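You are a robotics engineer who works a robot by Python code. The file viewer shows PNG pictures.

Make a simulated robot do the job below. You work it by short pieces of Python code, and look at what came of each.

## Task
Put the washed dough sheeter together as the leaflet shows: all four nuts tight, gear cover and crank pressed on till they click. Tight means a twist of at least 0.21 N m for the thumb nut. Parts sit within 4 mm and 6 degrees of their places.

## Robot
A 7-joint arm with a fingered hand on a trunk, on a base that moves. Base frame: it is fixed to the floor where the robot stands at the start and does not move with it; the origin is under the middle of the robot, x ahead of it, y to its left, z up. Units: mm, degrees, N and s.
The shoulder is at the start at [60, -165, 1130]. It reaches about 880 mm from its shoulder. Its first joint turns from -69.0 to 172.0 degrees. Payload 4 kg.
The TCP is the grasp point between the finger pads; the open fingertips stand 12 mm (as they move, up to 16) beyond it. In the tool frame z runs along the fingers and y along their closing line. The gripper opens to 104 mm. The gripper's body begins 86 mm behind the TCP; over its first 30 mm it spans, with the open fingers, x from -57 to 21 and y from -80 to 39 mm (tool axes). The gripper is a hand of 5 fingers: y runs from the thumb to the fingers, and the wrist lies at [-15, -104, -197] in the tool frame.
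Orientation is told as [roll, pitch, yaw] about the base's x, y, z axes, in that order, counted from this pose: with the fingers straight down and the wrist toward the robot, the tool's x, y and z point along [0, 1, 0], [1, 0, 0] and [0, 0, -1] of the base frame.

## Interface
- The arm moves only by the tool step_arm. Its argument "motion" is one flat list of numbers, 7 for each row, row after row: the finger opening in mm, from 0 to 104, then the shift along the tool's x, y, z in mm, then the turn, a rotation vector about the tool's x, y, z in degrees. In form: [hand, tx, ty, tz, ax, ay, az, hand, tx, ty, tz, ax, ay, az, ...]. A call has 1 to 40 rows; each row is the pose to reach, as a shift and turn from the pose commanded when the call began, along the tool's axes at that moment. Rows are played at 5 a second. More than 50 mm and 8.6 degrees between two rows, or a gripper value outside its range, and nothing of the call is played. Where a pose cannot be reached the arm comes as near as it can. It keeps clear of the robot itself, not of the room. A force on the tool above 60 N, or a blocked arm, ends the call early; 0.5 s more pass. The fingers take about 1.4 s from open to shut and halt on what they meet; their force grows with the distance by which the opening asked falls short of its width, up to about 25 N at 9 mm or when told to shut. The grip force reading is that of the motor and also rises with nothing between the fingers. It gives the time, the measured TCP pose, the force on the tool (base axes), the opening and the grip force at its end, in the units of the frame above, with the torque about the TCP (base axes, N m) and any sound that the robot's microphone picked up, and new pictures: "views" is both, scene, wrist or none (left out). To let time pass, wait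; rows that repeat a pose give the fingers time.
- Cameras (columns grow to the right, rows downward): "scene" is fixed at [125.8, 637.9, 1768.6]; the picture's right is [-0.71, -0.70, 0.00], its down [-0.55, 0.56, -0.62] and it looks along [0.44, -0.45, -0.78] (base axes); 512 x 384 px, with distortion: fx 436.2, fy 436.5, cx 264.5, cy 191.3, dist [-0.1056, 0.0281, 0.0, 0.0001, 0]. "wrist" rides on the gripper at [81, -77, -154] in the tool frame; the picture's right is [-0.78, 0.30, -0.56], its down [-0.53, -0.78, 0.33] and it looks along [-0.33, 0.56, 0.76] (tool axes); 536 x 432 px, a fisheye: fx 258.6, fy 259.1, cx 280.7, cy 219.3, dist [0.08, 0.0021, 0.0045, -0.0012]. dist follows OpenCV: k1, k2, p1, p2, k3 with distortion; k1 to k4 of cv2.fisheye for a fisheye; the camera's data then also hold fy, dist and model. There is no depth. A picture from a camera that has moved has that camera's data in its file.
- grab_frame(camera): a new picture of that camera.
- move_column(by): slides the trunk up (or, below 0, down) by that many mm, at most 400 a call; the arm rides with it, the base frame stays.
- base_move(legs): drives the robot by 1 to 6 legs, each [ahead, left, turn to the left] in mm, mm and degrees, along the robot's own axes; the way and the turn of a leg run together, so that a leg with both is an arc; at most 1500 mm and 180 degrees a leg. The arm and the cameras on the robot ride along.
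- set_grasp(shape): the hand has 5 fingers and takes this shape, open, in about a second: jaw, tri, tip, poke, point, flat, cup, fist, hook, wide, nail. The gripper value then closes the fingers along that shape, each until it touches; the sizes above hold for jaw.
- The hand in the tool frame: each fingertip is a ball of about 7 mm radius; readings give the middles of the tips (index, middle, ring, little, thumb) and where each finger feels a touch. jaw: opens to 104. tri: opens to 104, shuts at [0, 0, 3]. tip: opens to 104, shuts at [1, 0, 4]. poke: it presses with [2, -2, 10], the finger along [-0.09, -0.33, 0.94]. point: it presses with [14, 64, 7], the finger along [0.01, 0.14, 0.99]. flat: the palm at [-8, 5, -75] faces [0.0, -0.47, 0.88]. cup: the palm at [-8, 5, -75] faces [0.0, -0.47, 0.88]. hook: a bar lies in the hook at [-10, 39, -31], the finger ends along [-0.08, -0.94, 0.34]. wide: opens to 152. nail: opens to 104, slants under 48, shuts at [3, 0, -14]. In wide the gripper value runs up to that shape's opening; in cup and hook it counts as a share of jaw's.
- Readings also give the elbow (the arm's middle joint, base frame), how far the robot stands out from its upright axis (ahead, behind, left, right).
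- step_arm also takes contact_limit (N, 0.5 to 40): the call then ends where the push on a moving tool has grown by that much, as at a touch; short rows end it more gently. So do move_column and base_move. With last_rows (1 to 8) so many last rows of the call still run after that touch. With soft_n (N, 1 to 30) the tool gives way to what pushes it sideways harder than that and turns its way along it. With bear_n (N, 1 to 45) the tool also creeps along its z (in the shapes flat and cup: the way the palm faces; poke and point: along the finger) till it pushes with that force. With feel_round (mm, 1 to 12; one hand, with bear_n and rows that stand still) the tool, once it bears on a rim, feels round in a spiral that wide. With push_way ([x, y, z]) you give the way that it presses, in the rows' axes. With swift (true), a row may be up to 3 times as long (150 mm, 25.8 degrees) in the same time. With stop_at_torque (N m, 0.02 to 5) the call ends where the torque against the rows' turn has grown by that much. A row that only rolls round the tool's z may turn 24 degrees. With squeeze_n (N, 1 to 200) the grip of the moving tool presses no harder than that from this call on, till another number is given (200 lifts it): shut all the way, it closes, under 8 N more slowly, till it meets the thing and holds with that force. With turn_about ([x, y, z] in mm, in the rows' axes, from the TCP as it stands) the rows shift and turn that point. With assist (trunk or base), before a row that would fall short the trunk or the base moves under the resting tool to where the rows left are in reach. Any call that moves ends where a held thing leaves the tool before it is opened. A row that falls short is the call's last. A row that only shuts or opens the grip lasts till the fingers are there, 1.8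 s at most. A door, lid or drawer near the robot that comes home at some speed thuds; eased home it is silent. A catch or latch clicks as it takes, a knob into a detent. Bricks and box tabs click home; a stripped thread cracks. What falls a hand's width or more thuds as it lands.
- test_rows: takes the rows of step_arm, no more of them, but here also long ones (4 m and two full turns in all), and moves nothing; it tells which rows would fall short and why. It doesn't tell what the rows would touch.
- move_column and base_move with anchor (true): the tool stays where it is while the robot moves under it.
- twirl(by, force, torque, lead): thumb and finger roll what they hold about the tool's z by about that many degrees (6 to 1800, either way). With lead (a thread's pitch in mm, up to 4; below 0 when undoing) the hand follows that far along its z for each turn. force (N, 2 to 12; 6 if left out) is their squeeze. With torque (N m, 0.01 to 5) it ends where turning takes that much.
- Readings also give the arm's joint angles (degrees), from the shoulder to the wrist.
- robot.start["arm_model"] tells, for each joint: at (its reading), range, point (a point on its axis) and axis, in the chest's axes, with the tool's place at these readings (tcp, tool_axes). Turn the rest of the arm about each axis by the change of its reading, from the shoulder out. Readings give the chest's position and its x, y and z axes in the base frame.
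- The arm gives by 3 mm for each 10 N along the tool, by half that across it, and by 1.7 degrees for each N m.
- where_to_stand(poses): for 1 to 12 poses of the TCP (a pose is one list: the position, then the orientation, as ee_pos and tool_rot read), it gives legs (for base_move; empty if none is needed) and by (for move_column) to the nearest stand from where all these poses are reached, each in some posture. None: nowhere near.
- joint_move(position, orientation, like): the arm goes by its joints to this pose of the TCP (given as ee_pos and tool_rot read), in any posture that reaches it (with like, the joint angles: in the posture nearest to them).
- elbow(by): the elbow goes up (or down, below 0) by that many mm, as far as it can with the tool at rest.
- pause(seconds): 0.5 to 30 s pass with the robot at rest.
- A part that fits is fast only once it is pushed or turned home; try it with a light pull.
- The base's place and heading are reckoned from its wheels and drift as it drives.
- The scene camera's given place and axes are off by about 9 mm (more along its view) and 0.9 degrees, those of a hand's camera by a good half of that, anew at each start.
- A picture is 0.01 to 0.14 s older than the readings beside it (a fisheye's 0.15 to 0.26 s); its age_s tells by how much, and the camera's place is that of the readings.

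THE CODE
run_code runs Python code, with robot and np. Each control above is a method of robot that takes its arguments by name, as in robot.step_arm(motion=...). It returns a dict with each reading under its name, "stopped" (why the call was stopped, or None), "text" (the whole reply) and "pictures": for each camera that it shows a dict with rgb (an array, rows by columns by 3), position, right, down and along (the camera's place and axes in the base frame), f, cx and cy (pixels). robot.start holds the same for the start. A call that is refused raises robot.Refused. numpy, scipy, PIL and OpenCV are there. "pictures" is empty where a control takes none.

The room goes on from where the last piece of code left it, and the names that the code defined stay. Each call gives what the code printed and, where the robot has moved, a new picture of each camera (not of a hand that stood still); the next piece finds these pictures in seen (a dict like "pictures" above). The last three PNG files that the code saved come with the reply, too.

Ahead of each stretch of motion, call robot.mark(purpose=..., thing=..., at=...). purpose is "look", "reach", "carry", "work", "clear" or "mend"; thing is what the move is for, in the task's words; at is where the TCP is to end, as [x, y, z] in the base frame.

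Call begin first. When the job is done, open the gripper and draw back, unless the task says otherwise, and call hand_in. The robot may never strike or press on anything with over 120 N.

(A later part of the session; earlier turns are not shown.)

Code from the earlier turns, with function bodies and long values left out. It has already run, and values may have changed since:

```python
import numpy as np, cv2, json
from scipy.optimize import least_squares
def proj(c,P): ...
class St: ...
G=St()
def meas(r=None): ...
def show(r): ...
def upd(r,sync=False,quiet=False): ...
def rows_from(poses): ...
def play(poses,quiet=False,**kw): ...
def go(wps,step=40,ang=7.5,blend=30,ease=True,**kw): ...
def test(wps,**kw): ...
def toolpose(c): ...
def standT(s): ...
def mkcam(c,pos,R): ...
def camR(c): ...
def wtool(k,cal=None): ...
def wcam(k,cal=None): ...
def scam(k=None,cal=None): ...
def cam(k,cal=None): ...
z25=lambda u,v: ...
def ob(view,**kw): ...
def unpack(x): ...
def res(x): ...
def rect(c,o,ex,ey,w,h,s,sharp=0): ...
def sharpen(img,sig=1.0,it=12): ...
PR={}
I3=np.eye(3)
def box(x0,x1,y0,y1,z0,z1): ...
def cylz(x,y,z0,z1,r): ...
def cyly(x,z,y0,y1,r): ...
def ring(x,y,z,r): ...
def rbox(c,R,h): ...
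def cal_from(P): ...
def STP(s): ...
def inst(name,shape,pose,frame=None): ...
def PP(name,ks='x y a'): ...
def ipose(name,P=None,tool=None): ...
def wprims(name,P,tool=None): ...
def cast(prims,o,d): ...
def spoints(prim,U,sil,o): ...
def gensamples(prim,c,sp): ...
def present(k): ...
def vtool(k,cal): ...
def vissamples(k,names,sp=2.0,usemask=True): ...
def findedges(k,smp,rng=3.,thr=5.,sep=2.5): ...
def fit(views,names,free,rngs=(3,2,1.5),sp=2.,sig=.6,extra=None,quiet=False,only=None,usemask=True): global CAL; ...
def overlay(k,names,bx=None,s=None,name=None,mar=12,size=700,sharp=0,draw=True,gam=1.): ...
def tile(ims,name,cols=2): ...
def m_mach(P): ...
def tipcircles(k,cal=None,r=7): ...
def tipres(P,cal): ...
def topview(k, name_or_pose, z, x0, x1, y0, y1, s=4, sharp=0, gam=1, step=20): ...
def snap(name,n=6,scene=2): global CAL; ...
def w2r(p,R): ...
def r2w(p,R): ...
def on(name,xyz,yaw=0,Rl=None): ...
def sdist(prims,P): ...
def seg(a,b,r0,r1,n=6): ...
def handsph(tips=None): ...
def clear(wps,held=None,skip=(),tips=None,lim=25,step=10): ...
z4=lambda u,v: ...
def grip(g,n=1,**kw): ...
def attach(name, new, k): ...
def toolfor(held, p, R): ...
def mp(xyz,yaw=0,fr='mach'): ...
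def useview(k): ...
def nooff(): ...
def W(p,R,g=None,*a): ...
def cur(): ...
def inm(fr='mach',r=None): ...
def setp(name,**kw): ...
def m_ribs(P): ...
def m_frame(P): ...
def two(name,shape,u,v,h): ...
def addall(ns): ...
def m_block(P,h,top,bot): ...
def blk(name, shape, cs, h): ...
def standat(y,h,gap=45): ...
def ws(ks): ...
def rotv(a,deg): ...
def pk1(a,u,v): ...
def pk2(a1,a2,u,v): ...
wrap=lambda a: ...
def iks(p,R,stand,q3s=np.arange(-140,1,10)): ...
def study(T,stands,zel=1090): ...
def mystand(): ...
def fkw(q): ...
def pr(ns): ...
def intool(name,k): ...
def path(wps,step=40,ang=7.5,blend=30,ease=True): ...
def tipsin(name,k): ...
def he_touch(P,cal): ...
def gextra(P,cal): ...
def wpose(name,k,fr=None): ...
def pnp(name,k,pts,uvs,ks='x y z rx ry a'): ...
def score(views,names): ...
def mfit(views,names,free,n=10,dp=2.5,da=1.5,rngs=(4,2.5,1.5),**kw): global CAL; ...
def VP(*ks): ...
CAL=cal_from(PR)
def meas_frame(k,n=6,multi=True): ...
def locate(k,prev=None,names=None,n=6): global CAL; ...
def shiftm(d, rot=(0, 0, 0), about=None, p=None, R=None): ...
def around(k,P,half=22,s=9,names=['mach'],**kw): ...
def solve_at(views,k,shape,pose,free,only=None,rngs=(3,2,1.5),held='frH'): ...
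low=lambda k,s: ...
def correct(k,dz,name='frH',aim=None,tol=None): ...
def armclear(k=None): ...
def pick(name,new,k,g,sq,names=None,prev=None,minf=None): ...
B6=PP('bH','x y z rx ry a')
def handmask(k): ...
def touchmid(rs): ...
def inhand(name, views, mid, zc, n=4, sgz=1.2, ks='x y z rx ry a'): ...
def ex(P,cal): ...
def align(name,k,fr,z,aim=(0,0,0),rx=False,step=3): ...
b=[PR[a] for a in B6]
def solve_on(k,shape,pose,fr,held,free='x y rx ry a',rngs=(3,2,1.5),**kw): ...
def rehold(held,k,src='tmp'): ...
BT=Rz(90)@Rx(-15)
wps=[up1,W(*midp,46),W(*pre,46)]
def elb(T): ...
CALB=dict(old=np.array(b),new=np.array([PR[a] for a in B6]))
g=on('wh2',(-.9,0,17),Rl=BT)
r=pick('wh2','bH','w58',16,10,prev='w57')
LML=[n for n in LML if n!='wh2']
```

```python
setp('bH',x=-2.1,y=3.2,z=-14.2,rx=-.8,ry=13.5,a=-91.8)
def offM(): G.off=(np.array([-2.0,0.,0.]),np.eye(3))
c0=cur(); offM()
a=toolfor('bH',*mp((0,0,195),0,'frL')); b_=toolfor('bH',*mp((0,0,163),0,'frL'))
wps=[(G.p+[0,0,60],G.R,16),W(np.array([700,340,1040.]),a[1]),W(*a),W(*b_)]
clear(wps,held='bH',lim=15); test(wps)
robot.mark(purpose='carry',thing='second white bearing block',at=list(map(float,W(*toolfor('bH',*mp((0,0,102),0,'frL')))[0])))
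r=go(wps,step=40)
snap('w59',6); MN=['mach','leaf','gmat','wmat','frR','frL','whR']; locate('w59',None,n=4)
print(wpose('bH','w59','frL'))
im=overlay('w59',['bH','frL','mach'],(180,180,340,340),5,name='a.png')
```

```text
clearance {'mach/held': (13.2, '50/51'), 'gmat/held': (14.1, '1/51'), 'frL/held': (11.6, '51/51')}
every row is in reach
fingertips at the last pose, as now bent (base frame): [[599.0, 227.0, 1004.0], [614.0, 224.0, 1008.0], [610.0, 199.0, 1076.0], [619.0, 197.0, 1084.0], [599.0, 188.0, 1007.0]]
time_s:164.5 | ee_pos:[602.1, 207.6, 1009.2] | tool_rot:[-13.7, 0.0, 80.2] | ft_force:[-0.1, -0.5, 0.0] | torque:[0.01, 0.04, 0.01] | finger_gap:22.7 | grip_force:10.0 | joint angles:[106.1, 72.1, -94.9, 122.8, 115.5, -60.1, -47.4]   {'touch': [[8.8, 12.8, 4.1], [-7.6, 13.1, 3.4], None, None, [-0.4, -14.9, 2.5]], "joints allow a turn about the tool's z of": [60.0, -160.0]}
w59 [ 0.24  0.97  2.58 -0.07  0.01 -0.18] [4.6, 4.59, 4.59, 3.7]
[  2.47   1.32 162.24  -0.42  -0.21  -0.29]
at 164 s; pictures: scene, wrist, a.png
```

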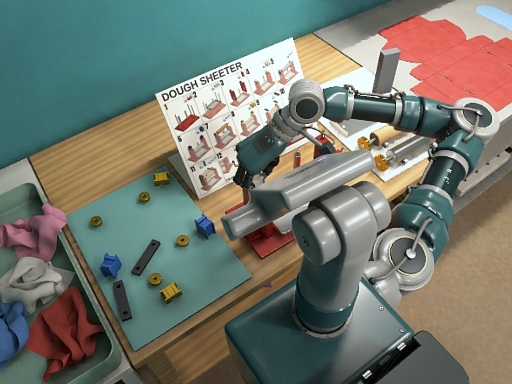

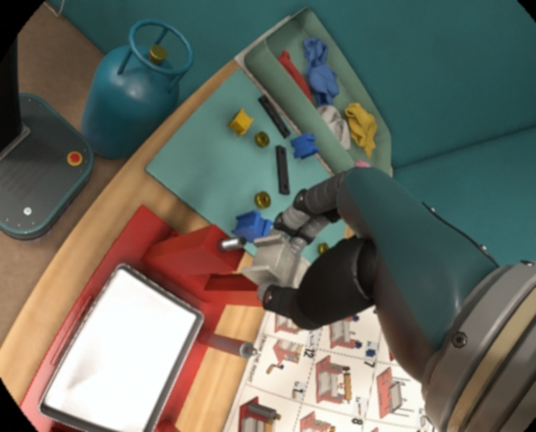

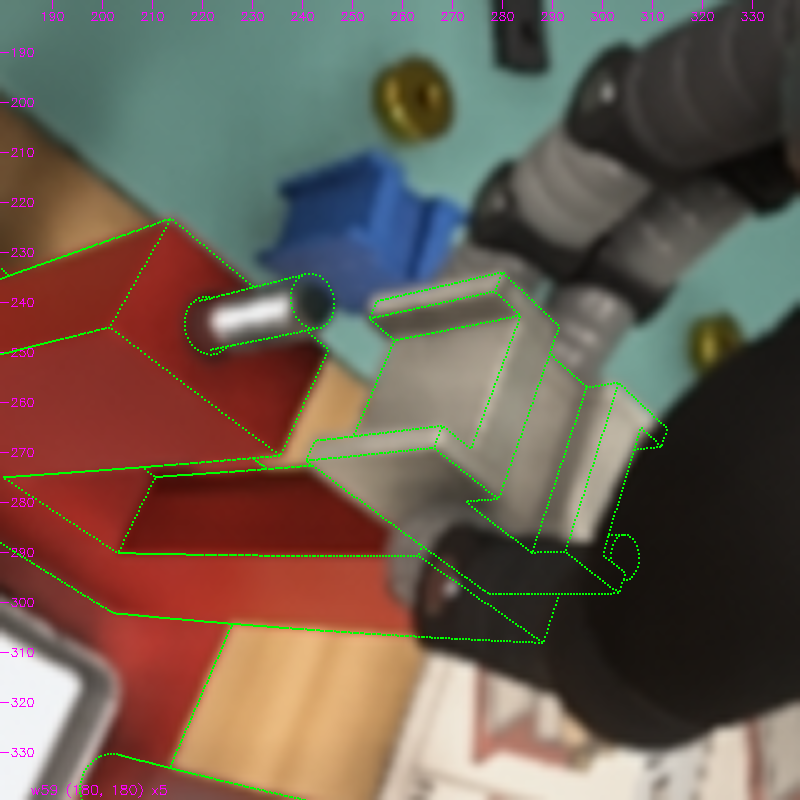

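```python
def tipmid(rs): return np.mean([((r['fingertips'][0][1]+r['fingertips'][1][1])/2+r['fingertips'][4][1])/2 for r in rs])
rs=[G.views[k]['r'] for k in('w58','w59')]; print(touchmid(rs),tipmid(rs),tipmid([G.views[k]['r'] for k in('w50','w51','w52','w53')]))
# reference: first block refitted the same way
inst('bT','white',CALB['new'],'tool')
for k in('w51','w52'): G.views[k]['inst']=[n if n!='bH' else 'bT' for n in G.views[k]['inst']]
inhand('bT',['w51','w52'],-1.07-1.3,11.2,n=3,sgz=2.5); print(wpose('bT','w52','frR'))
inhand('bH',['w59'],tipmid(rs)-1.3,11.2,n=4,sgz=2.5)
print(wpose('bH','w59','frL'),tipsin('bH','w59')[[0,1,4]])
pr(PP('frL','x y z rx ry a')); pr(PP('frR','x y z rx ry a'))
im=overlay('w59',['bH','frL','mach'],(200,210,320,320),8,name='a.png')
```

```text
-1.2500000000000004 -1.0000000000000009 -0.9187499999999997
bT.x=-2.37(0.30) bT.y=2.26(0.32) bT.z=-14.51(0.53) bT.rx=-0.53(0.51) bT.ry=12.55(0.58) bT.a=-92.31(0.40)
{'w51': (200, 0.44), 'w52': (183, 0.38)}
scores [np.float32(5.08), np.float32(5.07), np.float32(5.01)]
[ -1.05  -1.2  151.21   1.32  -0.96  -1.75]
bH.x=-2.68(0.34) bH.y=5.16(0.37) bH.z=-15.03(0.60) bH.rx=-2.50(0.65) bH.ry=19.02(0.69) bH.a=-92.13(0.55)
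{'w59': (210, 0.27)}
scores [np.float32(4.63), np.float32(4.62), np.float32(4.62), np.float32(4.56)]
[  0.78   0.69 160.97  -2.05   5.31  -0.56] [[ -8.76  20.69   9.66]
 [  7.88  20.69  15.72]
 [  1.58 -17.97  12.17]]
frL.x=0.29 frL.y=110.56 frL.z=0.00 frL.rx=0.00 frL.ry=0.00 frL.a=-0.03
frR.x=0.82 frR.y=-110.51 frR.z=0.00 frR.rx=0.00 frR.ry=0.00 frR.a=0.22
at 164 s; pictures: a.png
```

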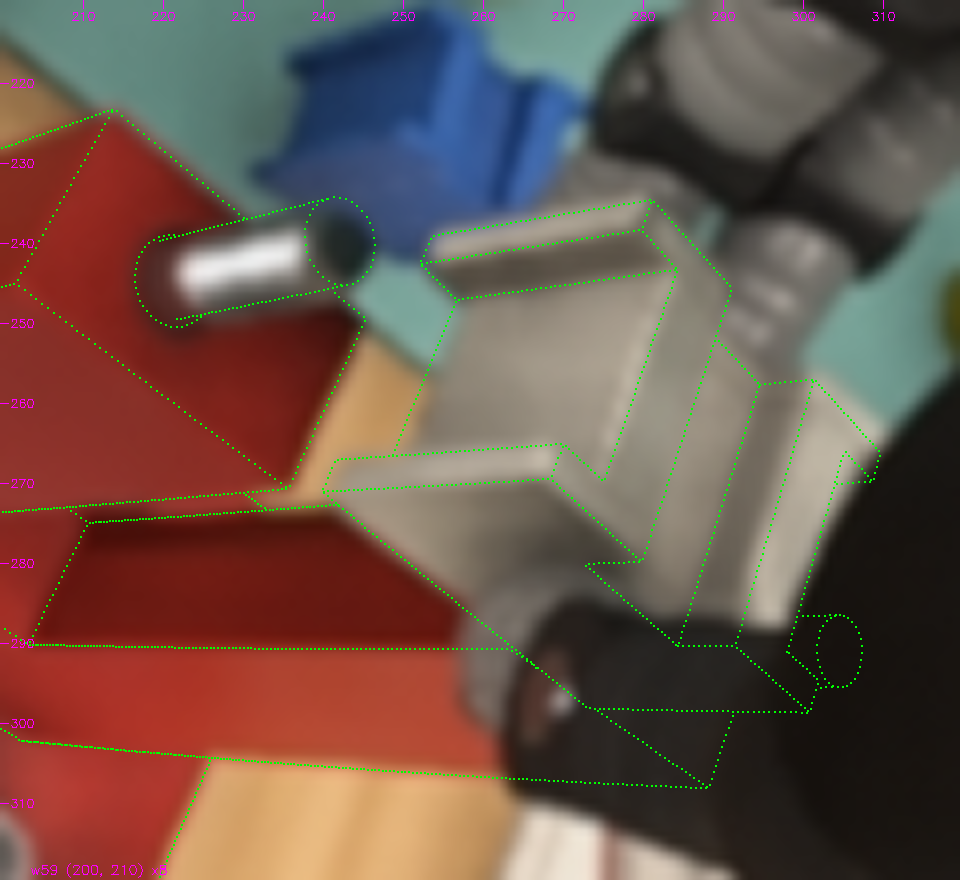

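```python
def inhand2(name,views,mid,zc,ang=(-.7,14,-91.8),sa=.35,sgz=2.5,n=3):
    ks=PP(name,'x y z rx ry a')
    for k_,v in zip(ks[3:],ang): PR[k_]=float(v)
    def ex(P,cal):
        p,R=ipose(name,P,(np.zeros(3),I3)); c=p+R@[0,0,zc]
        return [(c[1]-mid)/.3,(((np.array([0,mid,3.5])-p)@R)[2]-zc)/sgz]+[(P[k_]-v)/sa for k_,v in zip(ks[3:],ang)]
    mfit(views,[name],ks,n=n,dp=.7,da=.3,rngs=(3,2),extra=ex)
setp('bH',x=-2.1,y=3.2,z=-14.2)
inhand2('bH',['w59'],-2.3,11.5)
print(wpose('bH','w59','frL'),tipsin('bH','w59')[[0,1,4]])
im=overlay('w59',['bH','frL','mach'],(200,210,320,320),8,name='a.png')
```

```text
bH.x=-2.32(0.27) bH.y=4.13(0.29) bH.z=-15.02(0.55) bH.rx=-0.74(0.32) bH.ry=14.13(0.32) bH.a=-91.72(0.30)
{'w59': (205, 0.34)}
scores [np.float32(4.55), np.float32(4.55), np.float32(4.55)]
[  1.77   1.08 161.22  -0.38   0.42  -0.21] [[ -8.82  20.62   9.51]
 [  8.28  20.69  14.13]
 [  1.57 -18.01  12.25]]
at 164 s; pictures: a.png
```

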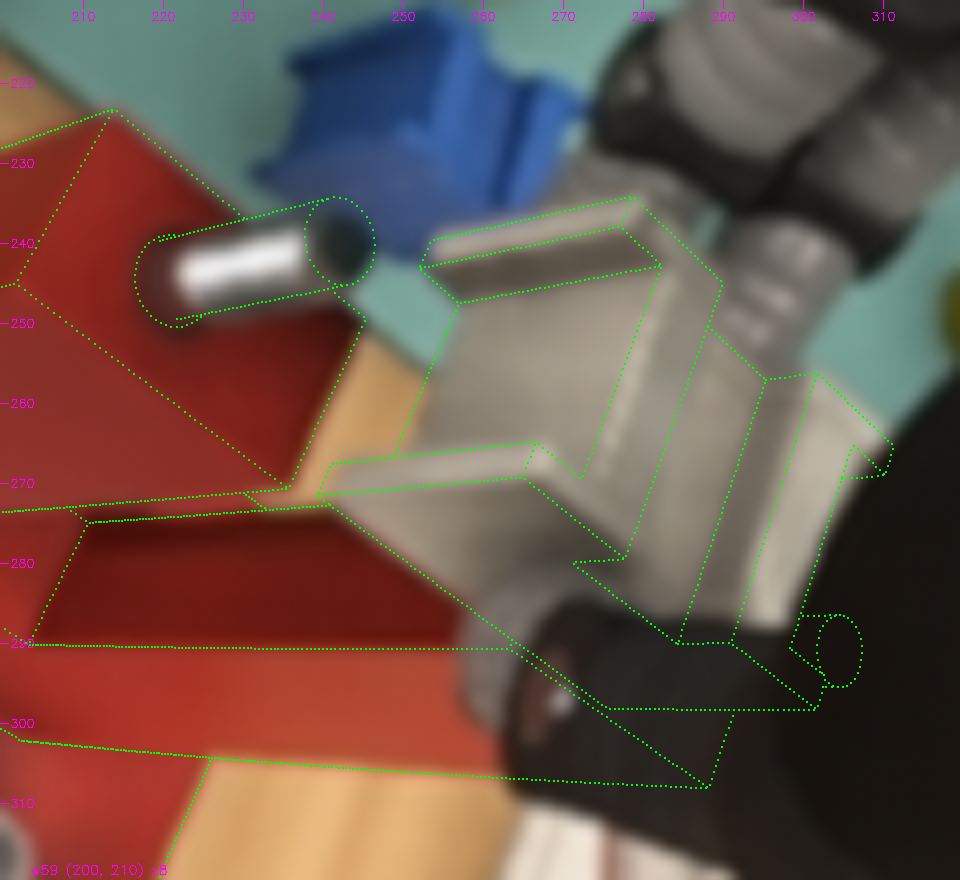

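```python
PR.update(zip(PP('bT','x y z rx ry a'),CALB['new']))
G.views['w53']['inst']=[n if n!='bH' else 'bT' for n in G.views['w53']['inst']]
G.views['w50']['inst']=[n if n!='bH' else 'bT' for n in G.views['w50']['inst']]
bx=(230,225,320,305)
tile([overlay(k,[n],bx,8,sharp=1,draw=d) for k,n in(('w50','bT'),('w59','bH')) for d in(False,True)],'a.png')
```

```text
at 164 s; pictures: a.png
```

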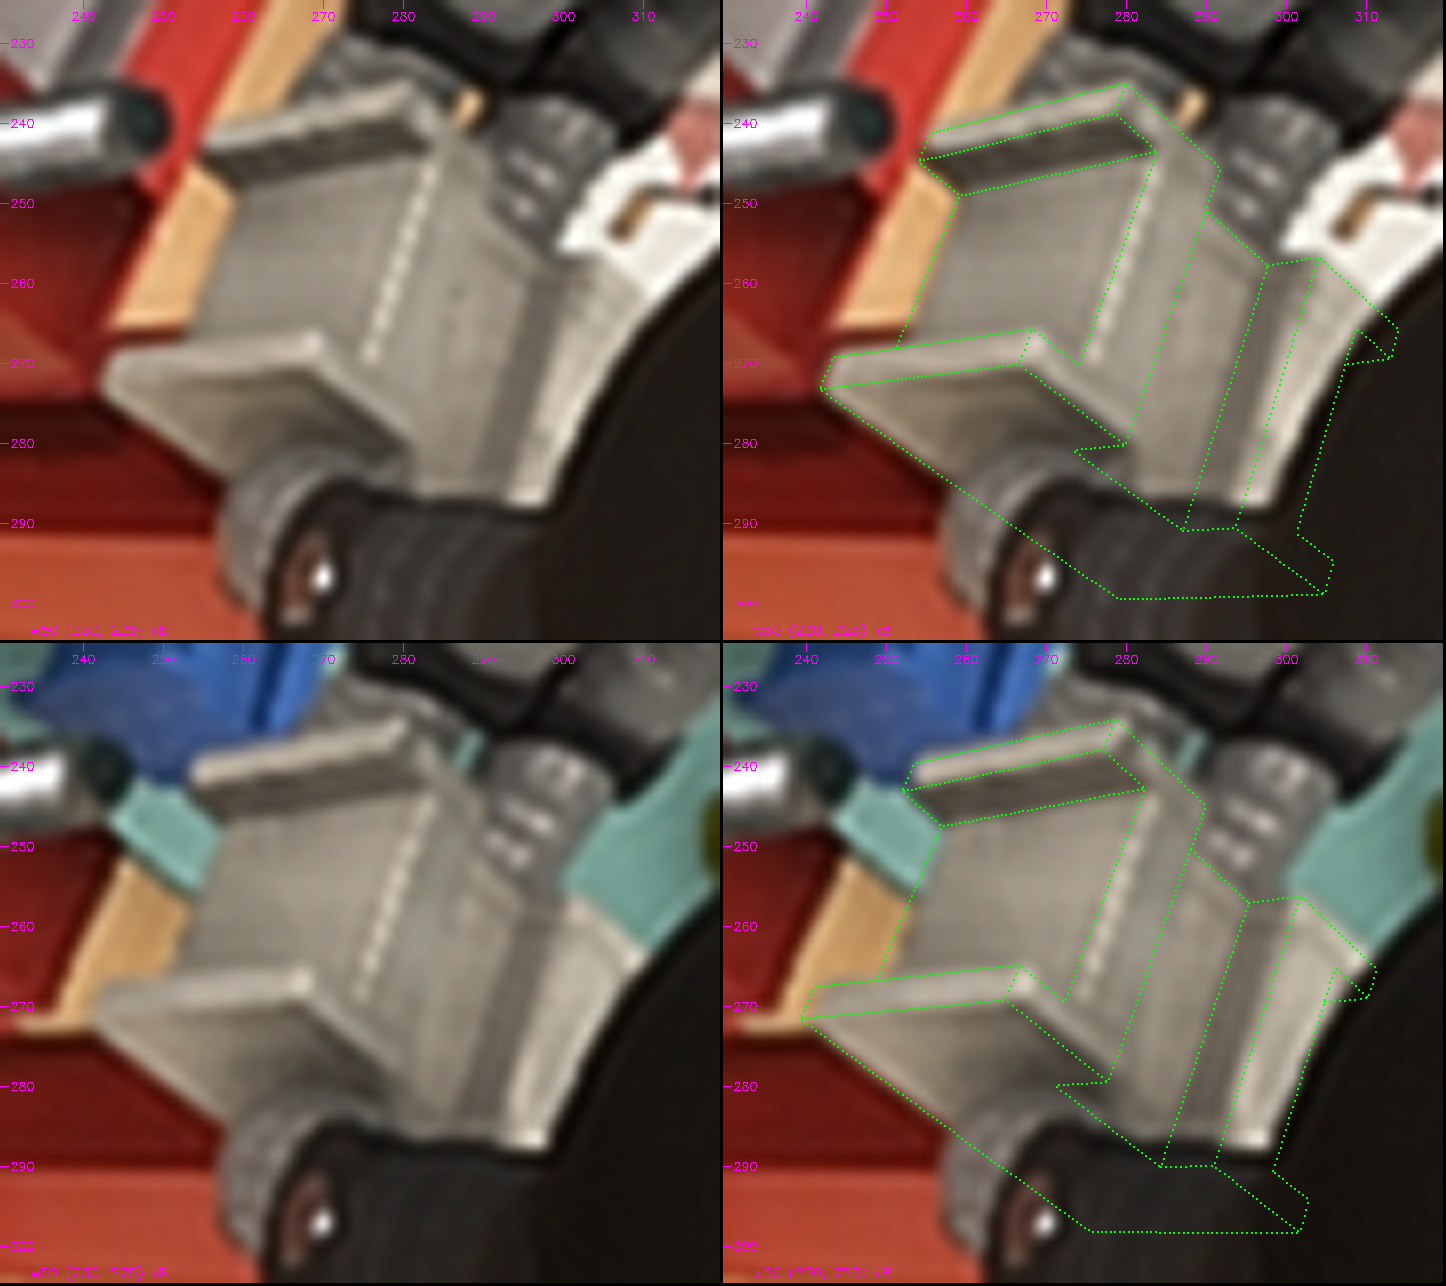

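```python
def transfer(k0,n0,k1,n1,mid,poly=None):
    g0=cv2.cvtColor(G.views[k0]['rgb'],cv2.COLOR_RGB2GRAY).astype(np.float32); g1=cv2.cvtColor(G.views[k1]['rgb'],cv2.COLOR_RGB2GRAY).astype(np.float32)
    m=np.zeros(g0.shape,np.uint8); cv2.fillPoly(m,[np.array(poly or [(258,242),(279,237),(288,247),(296,260),(302,262),(294,284),(281,281),(262,279),(247,271),(256,268),(261,249)])],255)
    hp=lambda g:cv2.GaussianBlur(g,(0,0),.7)-cv2.GaussianBlur(g,(0,0),4)
    A=np.eye(2,3,dtype=np.float32); cc,A=cv2.findTransformECC(hp(g0),hp(g1),A,cv2.MOTION_EUCLIDEAN,(3,100,1e-5),m,1)
    print('ecc',cc,'shift',A@[275,262,1]-[275,262],'rot',np.degrees(A[1,0]))
    h=PR['hW']; pts=np.array([[x,y,z] for x in(-20,0,15) for y in(-14,14) for z in(0,h)],float)
    p,R=ipose(n0,PR,wtool(k0)); uv=proj(cam(k0),p+pts@R.T); uv=np.c_[uv,np.ones(len(uv))]@A.T
    ks=PP(n1,'x y z rx ry a'); a0=np.array([PR[a] for a in PP(n0,'x y z rx ry a')])
    p0,R0_=ipose(n0,PR,(np.zeros(3),I3)); c0=(p0+R0_@[0,0,11.2])[1]
    def f(x):
        P=dict(PR); P.update(zip(ks,x)); p,R=ipose(n1,P,wtool(k1)); q,Q=ipose(n1,P,(np.zeros(3),I3))
        return np.r_[(proj(cam(k1),p+pts@R.T)-uv).ravel()/1.,((q+Q@[0,0,11.2])[1]-c0-mid)/.1,(x[3:]-a0[3:])/1.]
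    s=least_squares(f,a0); PR.update(zip(ks,map(float,s.x))); print(s.x)
transfer('w50','bT','w59','bH',-0.08)
print(wpose('bH','w59','frL'))
sv={k:PR[k] for k in PP('frL','x y a')}
fit(['w59'],['frL'],PP('frL','x y a'),rngs=(2,1.5)); print(wpose('bH','w59','frL')); PR.update(sv)
im=overlay('w59',['bH','frL','mach'],(200,210,320,320),8,name='a.png')
```

```text
ecc 0.9329735343466582 shift [-1.39 -0.74] rot 0.8919572
[ -2.57   3.29 -14.31  -0.76  12.43 -91.98]
[  2.43   0.85 162.11  -0.34  -1.28  -0.47]
frL.x=0.32(0.16) frL.y=110.66(0.14) frL.a=0.15(0.17)
{'w59': (445, 0.28)}
[  2.4    0.74 162.11  -0.34  -1.28  -0.65]
at 164 s; pictures: a.png
```

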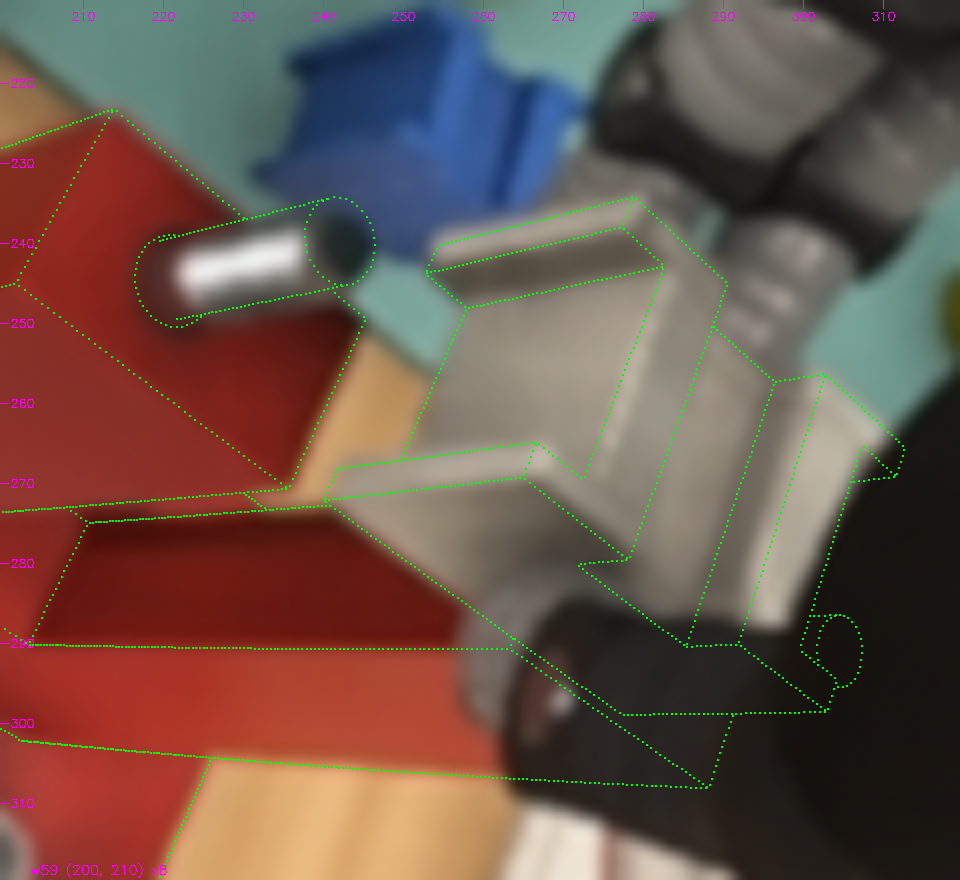

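```python
PR['bH.ry']=13.0
r=align('bH','w59','frL',154.5,step=4)
snap('w60',6); locate('w60','w59',n=2); print(wpose('bH','w60','frL'))
im=overlay('w60',['bH','frL','mach'],(200,210,320,320),8,name='a.png')
```

```text
offset [ 0.66  0.92 -0.78] [-0.46 -0.12 -0.29]
time_s:165.1 | ee_pos:[600.0, 207.2, 1001.5] | tool_rot:[-12.9, -0.6, 80.6] | ft_force:[-0.3, -0.4, 0.0] | torque:[-0.03, -0.02, 0.0] | finger_gap:22.7 | grip_force:10.0 | joint angles:[104.9, 72.5, -95.1, 122.5, 116.2, -59.7, -49.0]   {'touch': [[8.7, 13.2, 4.0], [-7.6, 13.1, 4.3], None, None, [0.3, -14.9, 2.7]], "joints allow a turn about the tool's z of": [60.0, -160.0]}
w60 [ 0.64  0.6   3.02 -0.38 -0.21 -0.58] [4.55, 4.55]
[  0.79   0.3  155.78  -0.05  -0.15  -0.42]
at 165 s; pictures: scene, wrist, a.png
```

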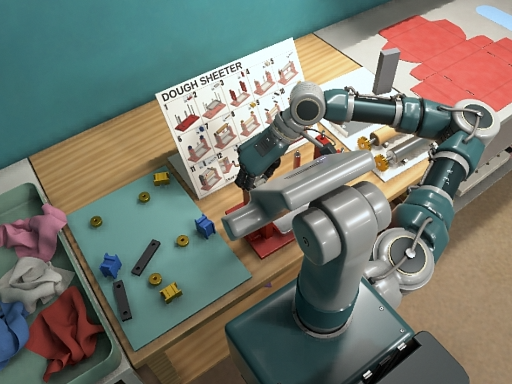

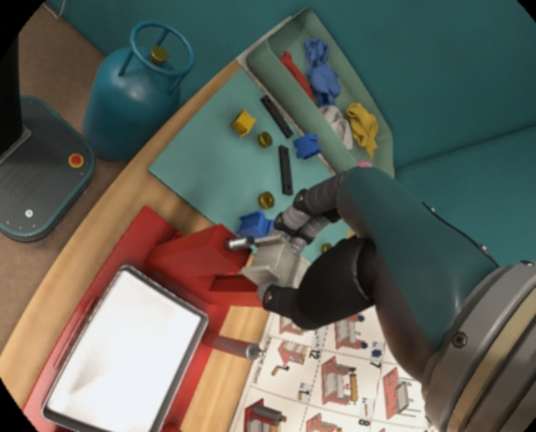

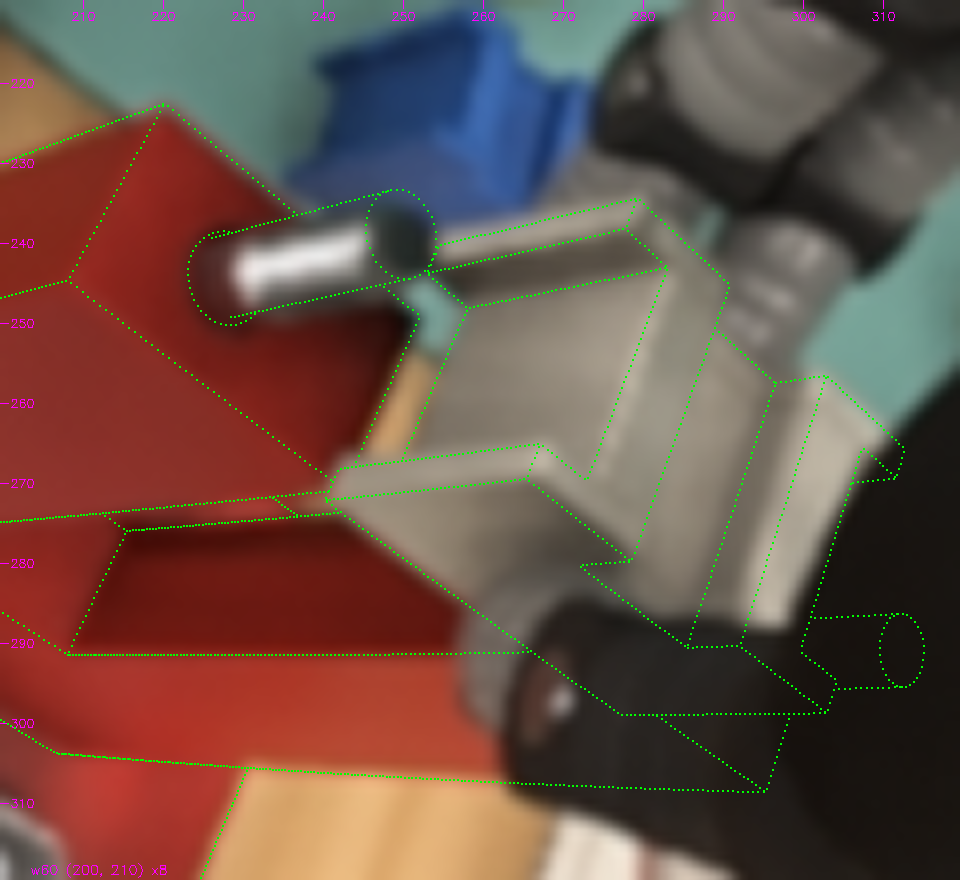

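```python
def insert(held,k,fr,zs,steps=(2.2,5),cl=2.5,aim=(0,0,0)):
    useview(k); P=lambda z:W(*toolfor(held,*mp((aim[0],aim[1],z),aim[2],fr)))
    ps=path([P(zs[0]),P(zs[1])],step=steps[0],ease=False,blend=0)
    sp,sR=G.p,G.R; G.p,G.R=ps[-1][0],ps[-1][1]
    if len(zs)>2: ps+=path([P(zs[2])],step=steps[1],ease=False,blend=0)
    G.p,G.R=sp,sR
    r=play(ps,contact_limit=cl); print(inm(fr)); return r
r=insert('bH','w60','frL',(153.5,144,103))
snap('w61',4); locate('w61','w60',n=2); print(wpose('bH','w61','frL'))
im=overlay('w61',['bH','frL','mach'],(180,180,340,340),5,name='a.png')
```

```text
offset [1.48 1.08 0.5 ] [-0.54 -0.26 -0.71]
time_s:166.2 | ee_pos:[600.5, 206.3, 1000.5] | tool_rot:[-12.9, -0.6, 80.6] | ft_force:[1.3, 0.2, 0.7] | torque:[0.01, 0.0, -0.01] | finger_gap:21.4 | grip_force:10.0 | joint angles:[104.6, 72.7, -95.0, 122.8, 115.9, -59.6, -48.9] | STOP: stopped in row 3: the force on the tool changed by as much as was asked; the commanded pose now lies on the row's line, as far along as the tool got {'touch': [[8.2, 12.2, 3.7], [-9.6, 11.8, 3.6], None, None, [-0.3, -15.4, 2.6]], "joints allow a turn about the tool's z of": [60.0, -160.0], 'stopped in row 3': "the force on the tool changed by as much as was asked; the commanded pose now lies on the row's line, as far along as the tool got"}
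[  1.29   0.9  166.55 -12.9   -0.6   92.03]
w61 [-1.37  1.77  0.77 -0.23 -0.03 -0.15] [4.55, 2.85]
[ -0.72  -0.01 151.87   0.07   0.05   0.03]
at 166 s; pictures: scene, wrist, a.png
```

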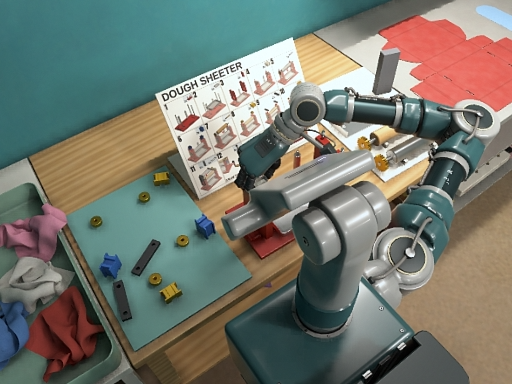

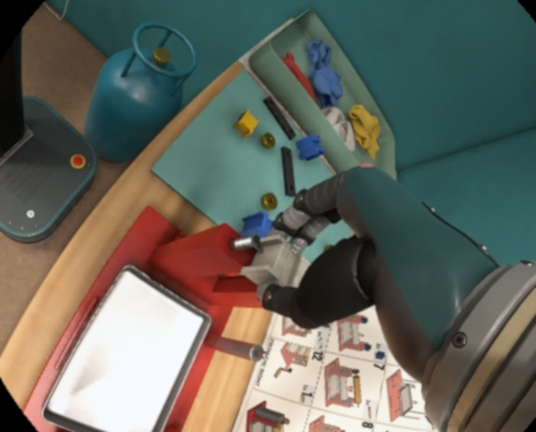

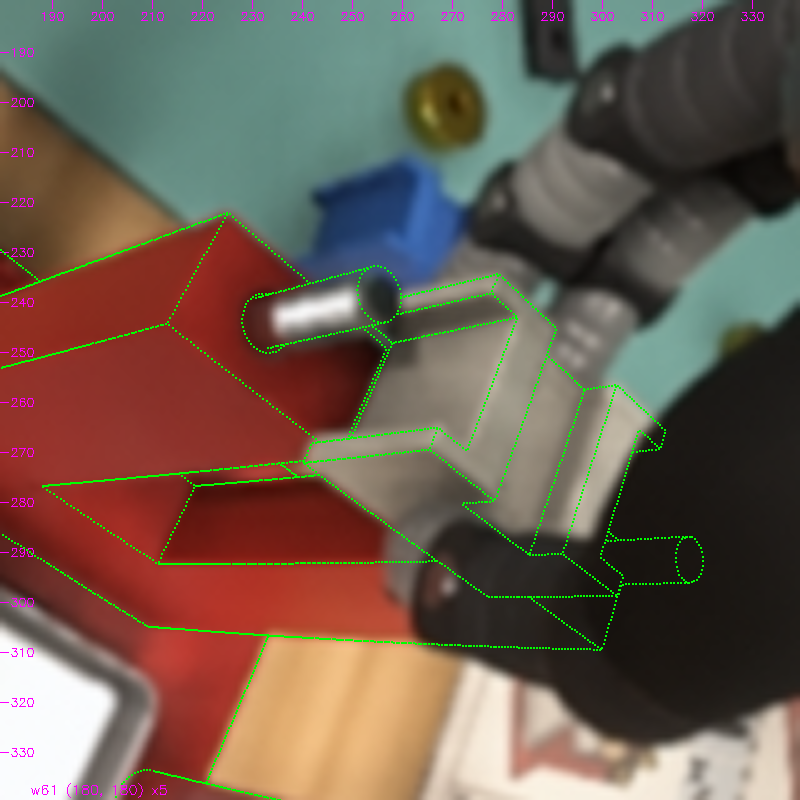

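```python
tile([overlay(k,['bH'],(232,228,292,288),11,sharp=1,draw=False) for k in('w52','w61')],'b.png')
r=insert('bH','w61','frL',(152,144,103),aim=(.2,0,0))
snap('w62',4); locate('w62','w61',n=2); print(wpose('bH','w62','frL'))
im=overlay('w62',['bH','frL','mach'],(180,180,340,340),5,name='a.png')
```

```text
offset [-1.76  1.93  0.02] [-0.21 -0.04 -0.06]
time_s:167.5 | ee_pos:[600.7, 205.4, 999.3] | tool_rot:[-12.9, -0.6, 80.6] | ft_force:[0.8, -0.7, 0.1] | torque:[0.01, -0.03, 0.0] | finger_gap:21.6 | grip_force:9.2 | joint angles:[104.3, 72.5, -95.0, 122.7, 115.7, -59.4, -49.0] | STOP: stopped in row 4: the force on the tool changed by as much as was asked; the commanded pose now lies on the row's line, as far along as the tool got {'touch': [[8.6, 13.3, 4.0], [-8.5, 11.8, 4.4], None, None, [0.0, -14.6, 3.3]], "joints allow a turn about the tool's z of": [60.0, -160.0], 'stopped in row 4': "the force on the tool changed by as much as was asked; the commanded pose now lies on the row's line, as far along as the tool got"}
[  1.66   0.06 165.35 -12.9   -0.6   92.03]
w62 [-0.74  1.95 -0.08 -0.23  0.01 -0.13] [4.51, 4.51]
[  0.16   0.12 149.78   0.06   0.09   0.04]
at 168 s; pictures: scene, wrist, b.png, a.png
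```

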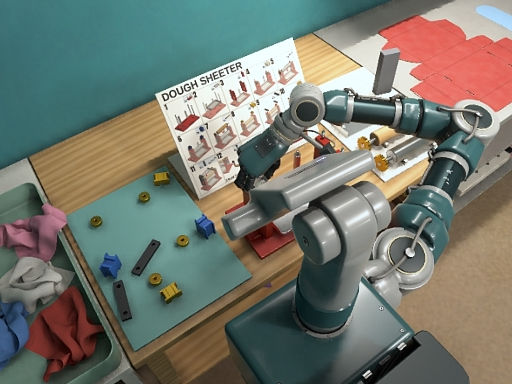

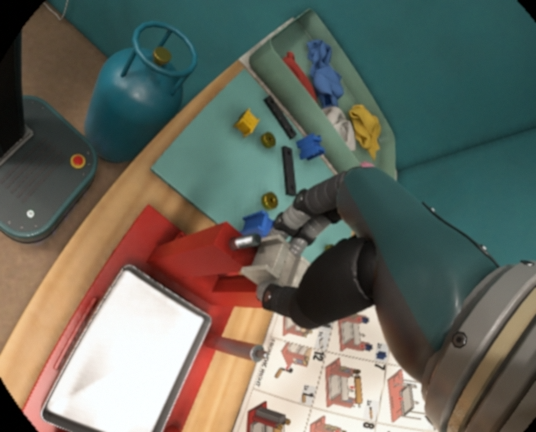

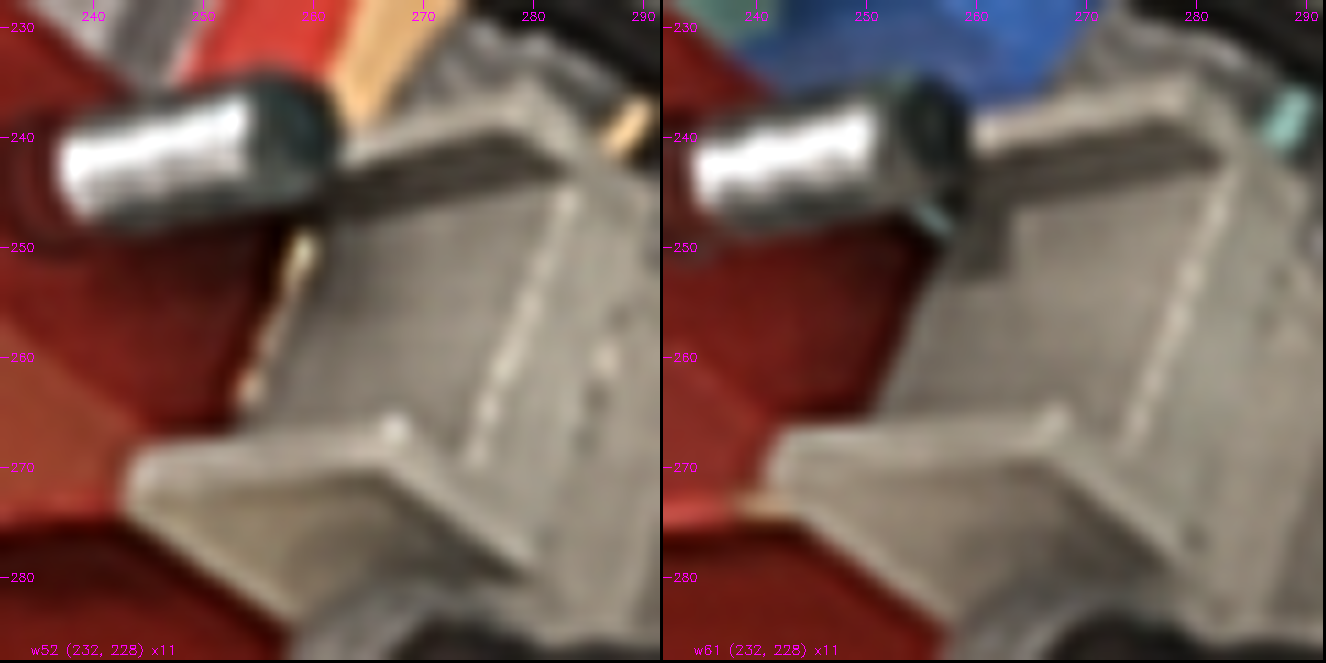

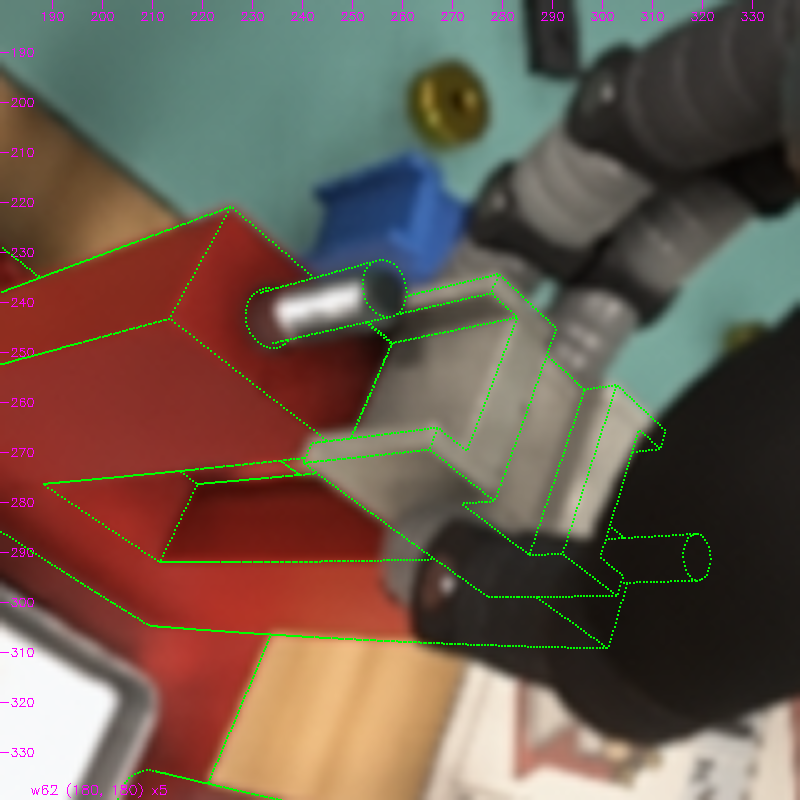

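```python
tile([overlay(k,['bH'],(232,228,292,288),11,sharp=1,draw=False) for k in('w61','w62')],'b.png')
for k in('w61','w62'):
    solve_on(k,'white',[-.5,0,151.5,0,0,0],'frL','bH',free='x y a'); print(tipsin('tmp',k)[[0,1,4]])
    print(G.views[k]['r']['ft_force'],G.views[k]['r']['torque'])
transfer('w50','bT','w62','bH',-0.08); print(wpose('bH','w62','frL'))
```

```text
tmp.x=-1.13(0.18) tmp.y=0.11(0.21) tmp.a=0.02(0.59)
{'w61': (192, 0.41)}
[[ -8.99  20.68   9.2 ]
 [  9.85  19.89  13.1 ]
 [  1.65 -17.9   11.69]]
[1.3, 0.2, 0.7] [0.01, 0.0, -0.01]
tmp.x=-1.15(0.20) tmp.y=-0.96(0.21) tmp.a=-1.35(0.56)
{'w62': (161, 0.29)}
[[ -8.6   21.69   7.11]
 [ 10.26  21.35  11.01]
 [  2.96 -16.63   9.61]]
[0.8, -0.7, 0.1] [0.01, -0.03, 0.0]
ecc 0.8966689390719743 shift [-1.88 -0.71] rot 1.1785569
[ -2.55   3.46 -14.8   -0.7   12.56 -92.13]
[  0.1    0.14 149.26   0.15  -0.35  -0.11]
at 168 s; pictures: b.png
```

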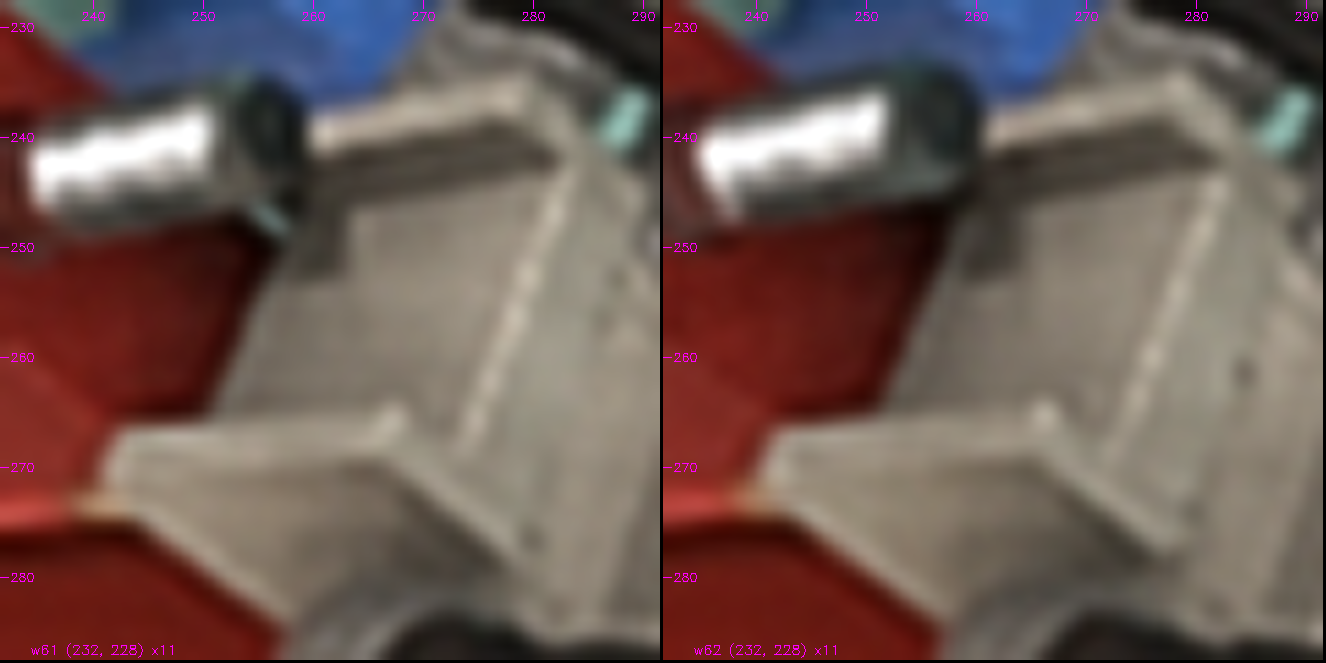

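```python
def down_way(): 
    Q,t=standT(CAL['st'][G.stand]); z=Q.T@ipose('mach')[1][:,2]; return [float(v) for v in G.R.T@(-z)]
print(down_way())
r=grip(16,2,bear_n=4,feel_round=2,push_way=down_way(),squeeze_n=16)
print(r['text'][:600]); print(inm('frL'))
snap('w63',4); locate('w63','w62',n=2); print(wpose('bH','w63','frL'))
im=overlay('w63',['bH','frL','mach'],(180,180,340,340),5,name='a.png')
```

```text
[0.22323787506544096, -0.010471784116245789, 0.9747077474164698]
time_s:191.6 | ee_pos:[598.9, 206.9, 946.2] | tool_rot:[-13.0, -0.6, 80.6] | ft_force:[0.8, 0.9, 1.4] | torque:[-0.03, -0.03, 0.0] | finger_gap:21.1 | grip_force:14.2 | joint angles:[95.2, 73.4, -94.6, 123.8, 109.9, -54.1, -51.0]   {'mean force': [0.42, -0.35, 1.7], 'touch': [[9.3, 12.0, 4.0], [-9.4, 11.6, 4.1], None, None, [-0.4, -16.8, 3.2]], "joints allow a turn about the tool's z of": [60.0, -170.0], 'the tool went since the first touch': [-0.5, -0.1, -0.2]}
time_s: 191.6
ee_pos: [598.9, 206.9, 946.2]
tool_rot: [-13.0, -0.6, 80.6]
ft_force: [0.8, 0.9, 1.4]
mean force: [0.42, -0.35, 1.7]
torque: [-0.03, -0.03, 0.0]
finger_gap: 21.1
grip_force: 14.2
shape: tri
fingertips: [[9.4, 17.5, 3.8], [-8.5, 16.1, 4.1], [-25.6, -4.5, -66.0], [-36.7, -6.8, -71.1], [-0.7, -20.4, 2.9]]
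touch: [[9.3, 12.0, 4.0], [-9.4, 11.6, 4.1], -, -, [-0.4, -16.8, 3.2]]
joint angles: [95.2, 73.4, -94.6, 123.8, 109.9, -54.1, -51.0]
elbow: [296.1, -80.6, 1145.5]
joints allow a turn about the tool's z of: [60.0, -170.0]
the tool went since the first touch: [-0.5, -0.1, -0.2]
trunk
[ -0.4    1.18 112.25 -13.    -0.6   92.03]
w63 [ 1.23  2.23  0.18 -0.19  0.01 -0.04] [4.48, 4.47]
[ 0.7   1.03 97.15  0.17 -0.45 -0.05]
at 192 s; pictures: scene, wrist, a.png
```

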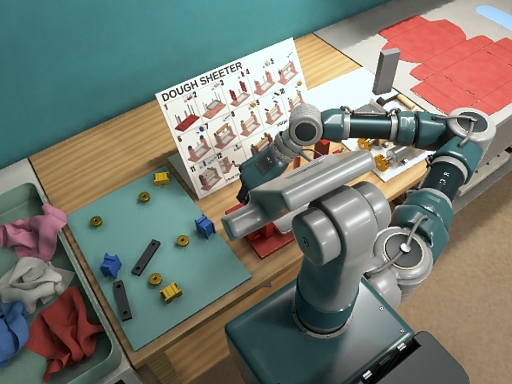

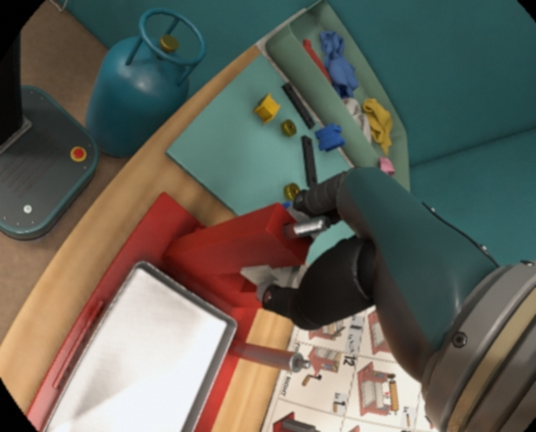

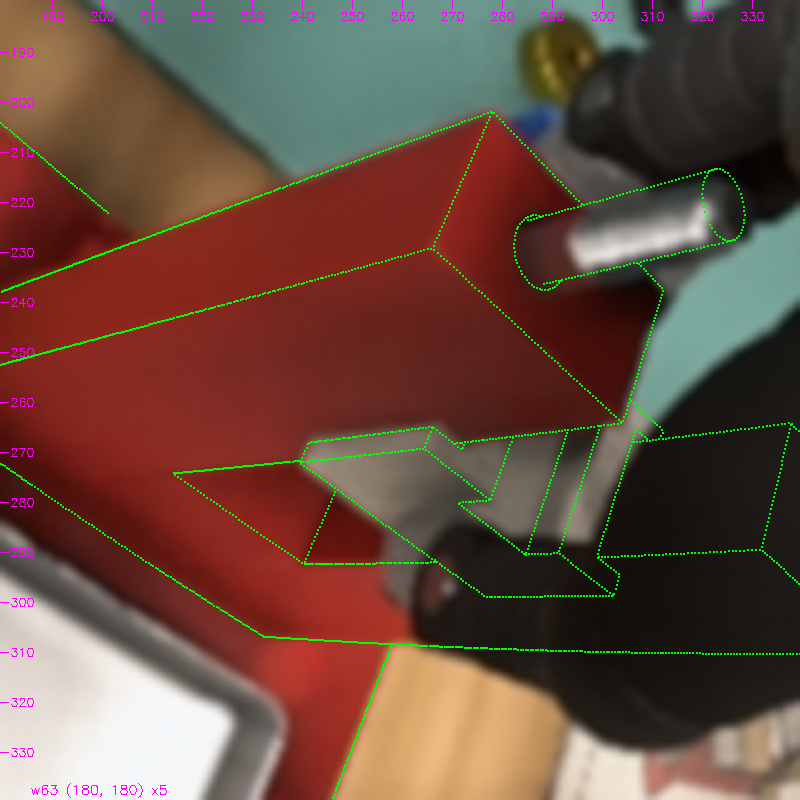

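```python
robot.mark(purpose='clear',thing='second white bearing block',at=list(map(float,G.p+[0,0,100])))
nooff()
r=play([(G.p+[0,0,3],G.R,40),(G.p+[0,0,6],G.R,40),(G.p+[0,0,10],G.R,40)])
G.scene=[n for n in G.scene if n!='bH']; inst('whL','white',[0,0,54.5,0,0,0],'frL'); G.scene.append('whL'); setp('whR',z=54.5)
snap('w64',4); locate('w64','w63',n=1); fit(['w64'],['whL'],PP('whL','z'))
im=overlay('w64',['whL','frL','mach'],(180,200,340,360),5,name='a.png')
```

```text
time_s:192.7 | ee_pos:[599.0, 206.9, 957.1] | tool_rot:[-12.9, -0.6, 80.6] | ft_force:[0.5, -0.3, 0.7] | torque:[0.03, 0.02, 0.0] | finger_gap:35.9 | grip_force:0.0 | joint angles:[96.0, 73.3, -93.7, 123.7, 110.8, -55.4, -50.5]   {"joints allow a turn about the tool's z of": [60.0, -160.0]}
w64 [ 0.39  1.86 -0.82 -0.2   0.08 -0.03] [4.55]
whL.z=53.86(0.71)
{'w64': (66, 0.65)}
at 193 s; pictures: scene, wrist, a.png
```

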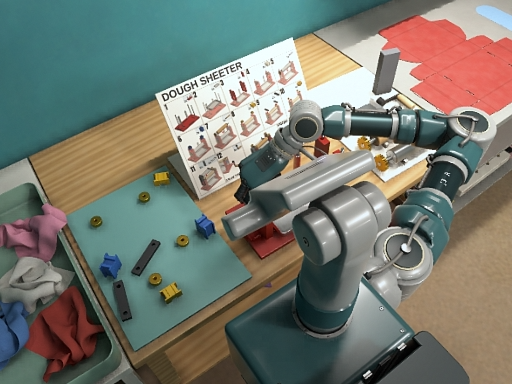

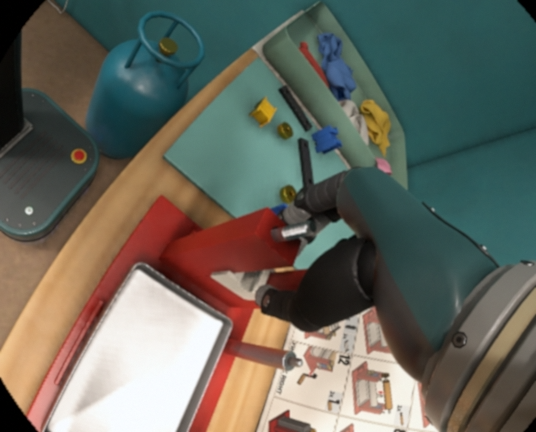

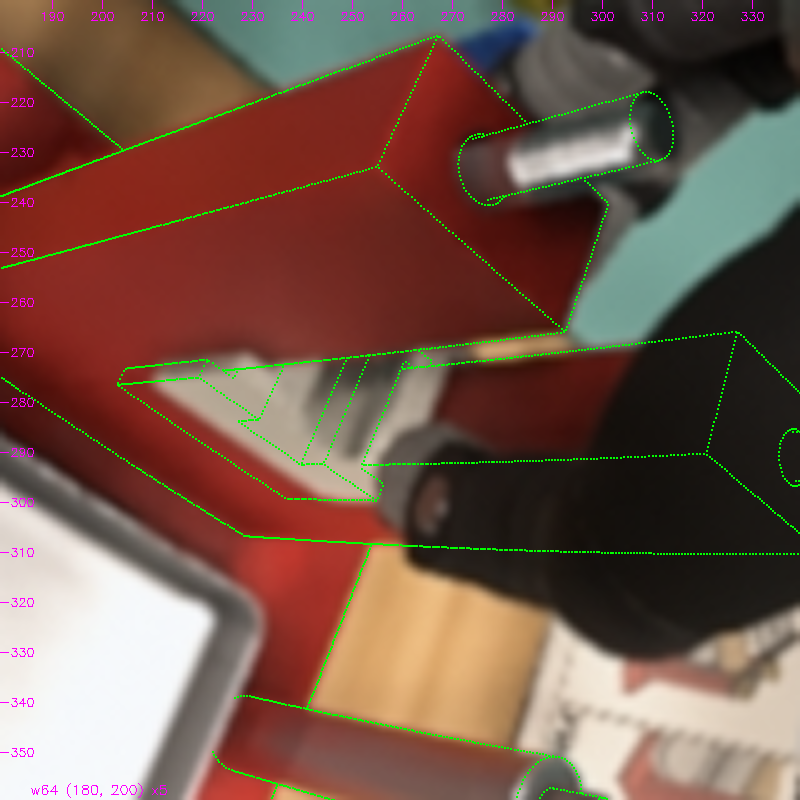

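```python
snap('w65',4); locate('w65','w64',n=2); setp('whL',z=54.5); fit(['w65'],['whL'],PP('whL','z'))
im=overlay('w65',['whL','frL','mach'],(180,200,340,360),5,name='a.png')
```

```text
w65 [ 0.4   1.87 -0.84 -0.21  0.08 -0.03] [4.49, 4.47]
whL.z=53.92(0.74)
{'w65': (68, 0.64)}
at 193 s; pictures: a.png
```

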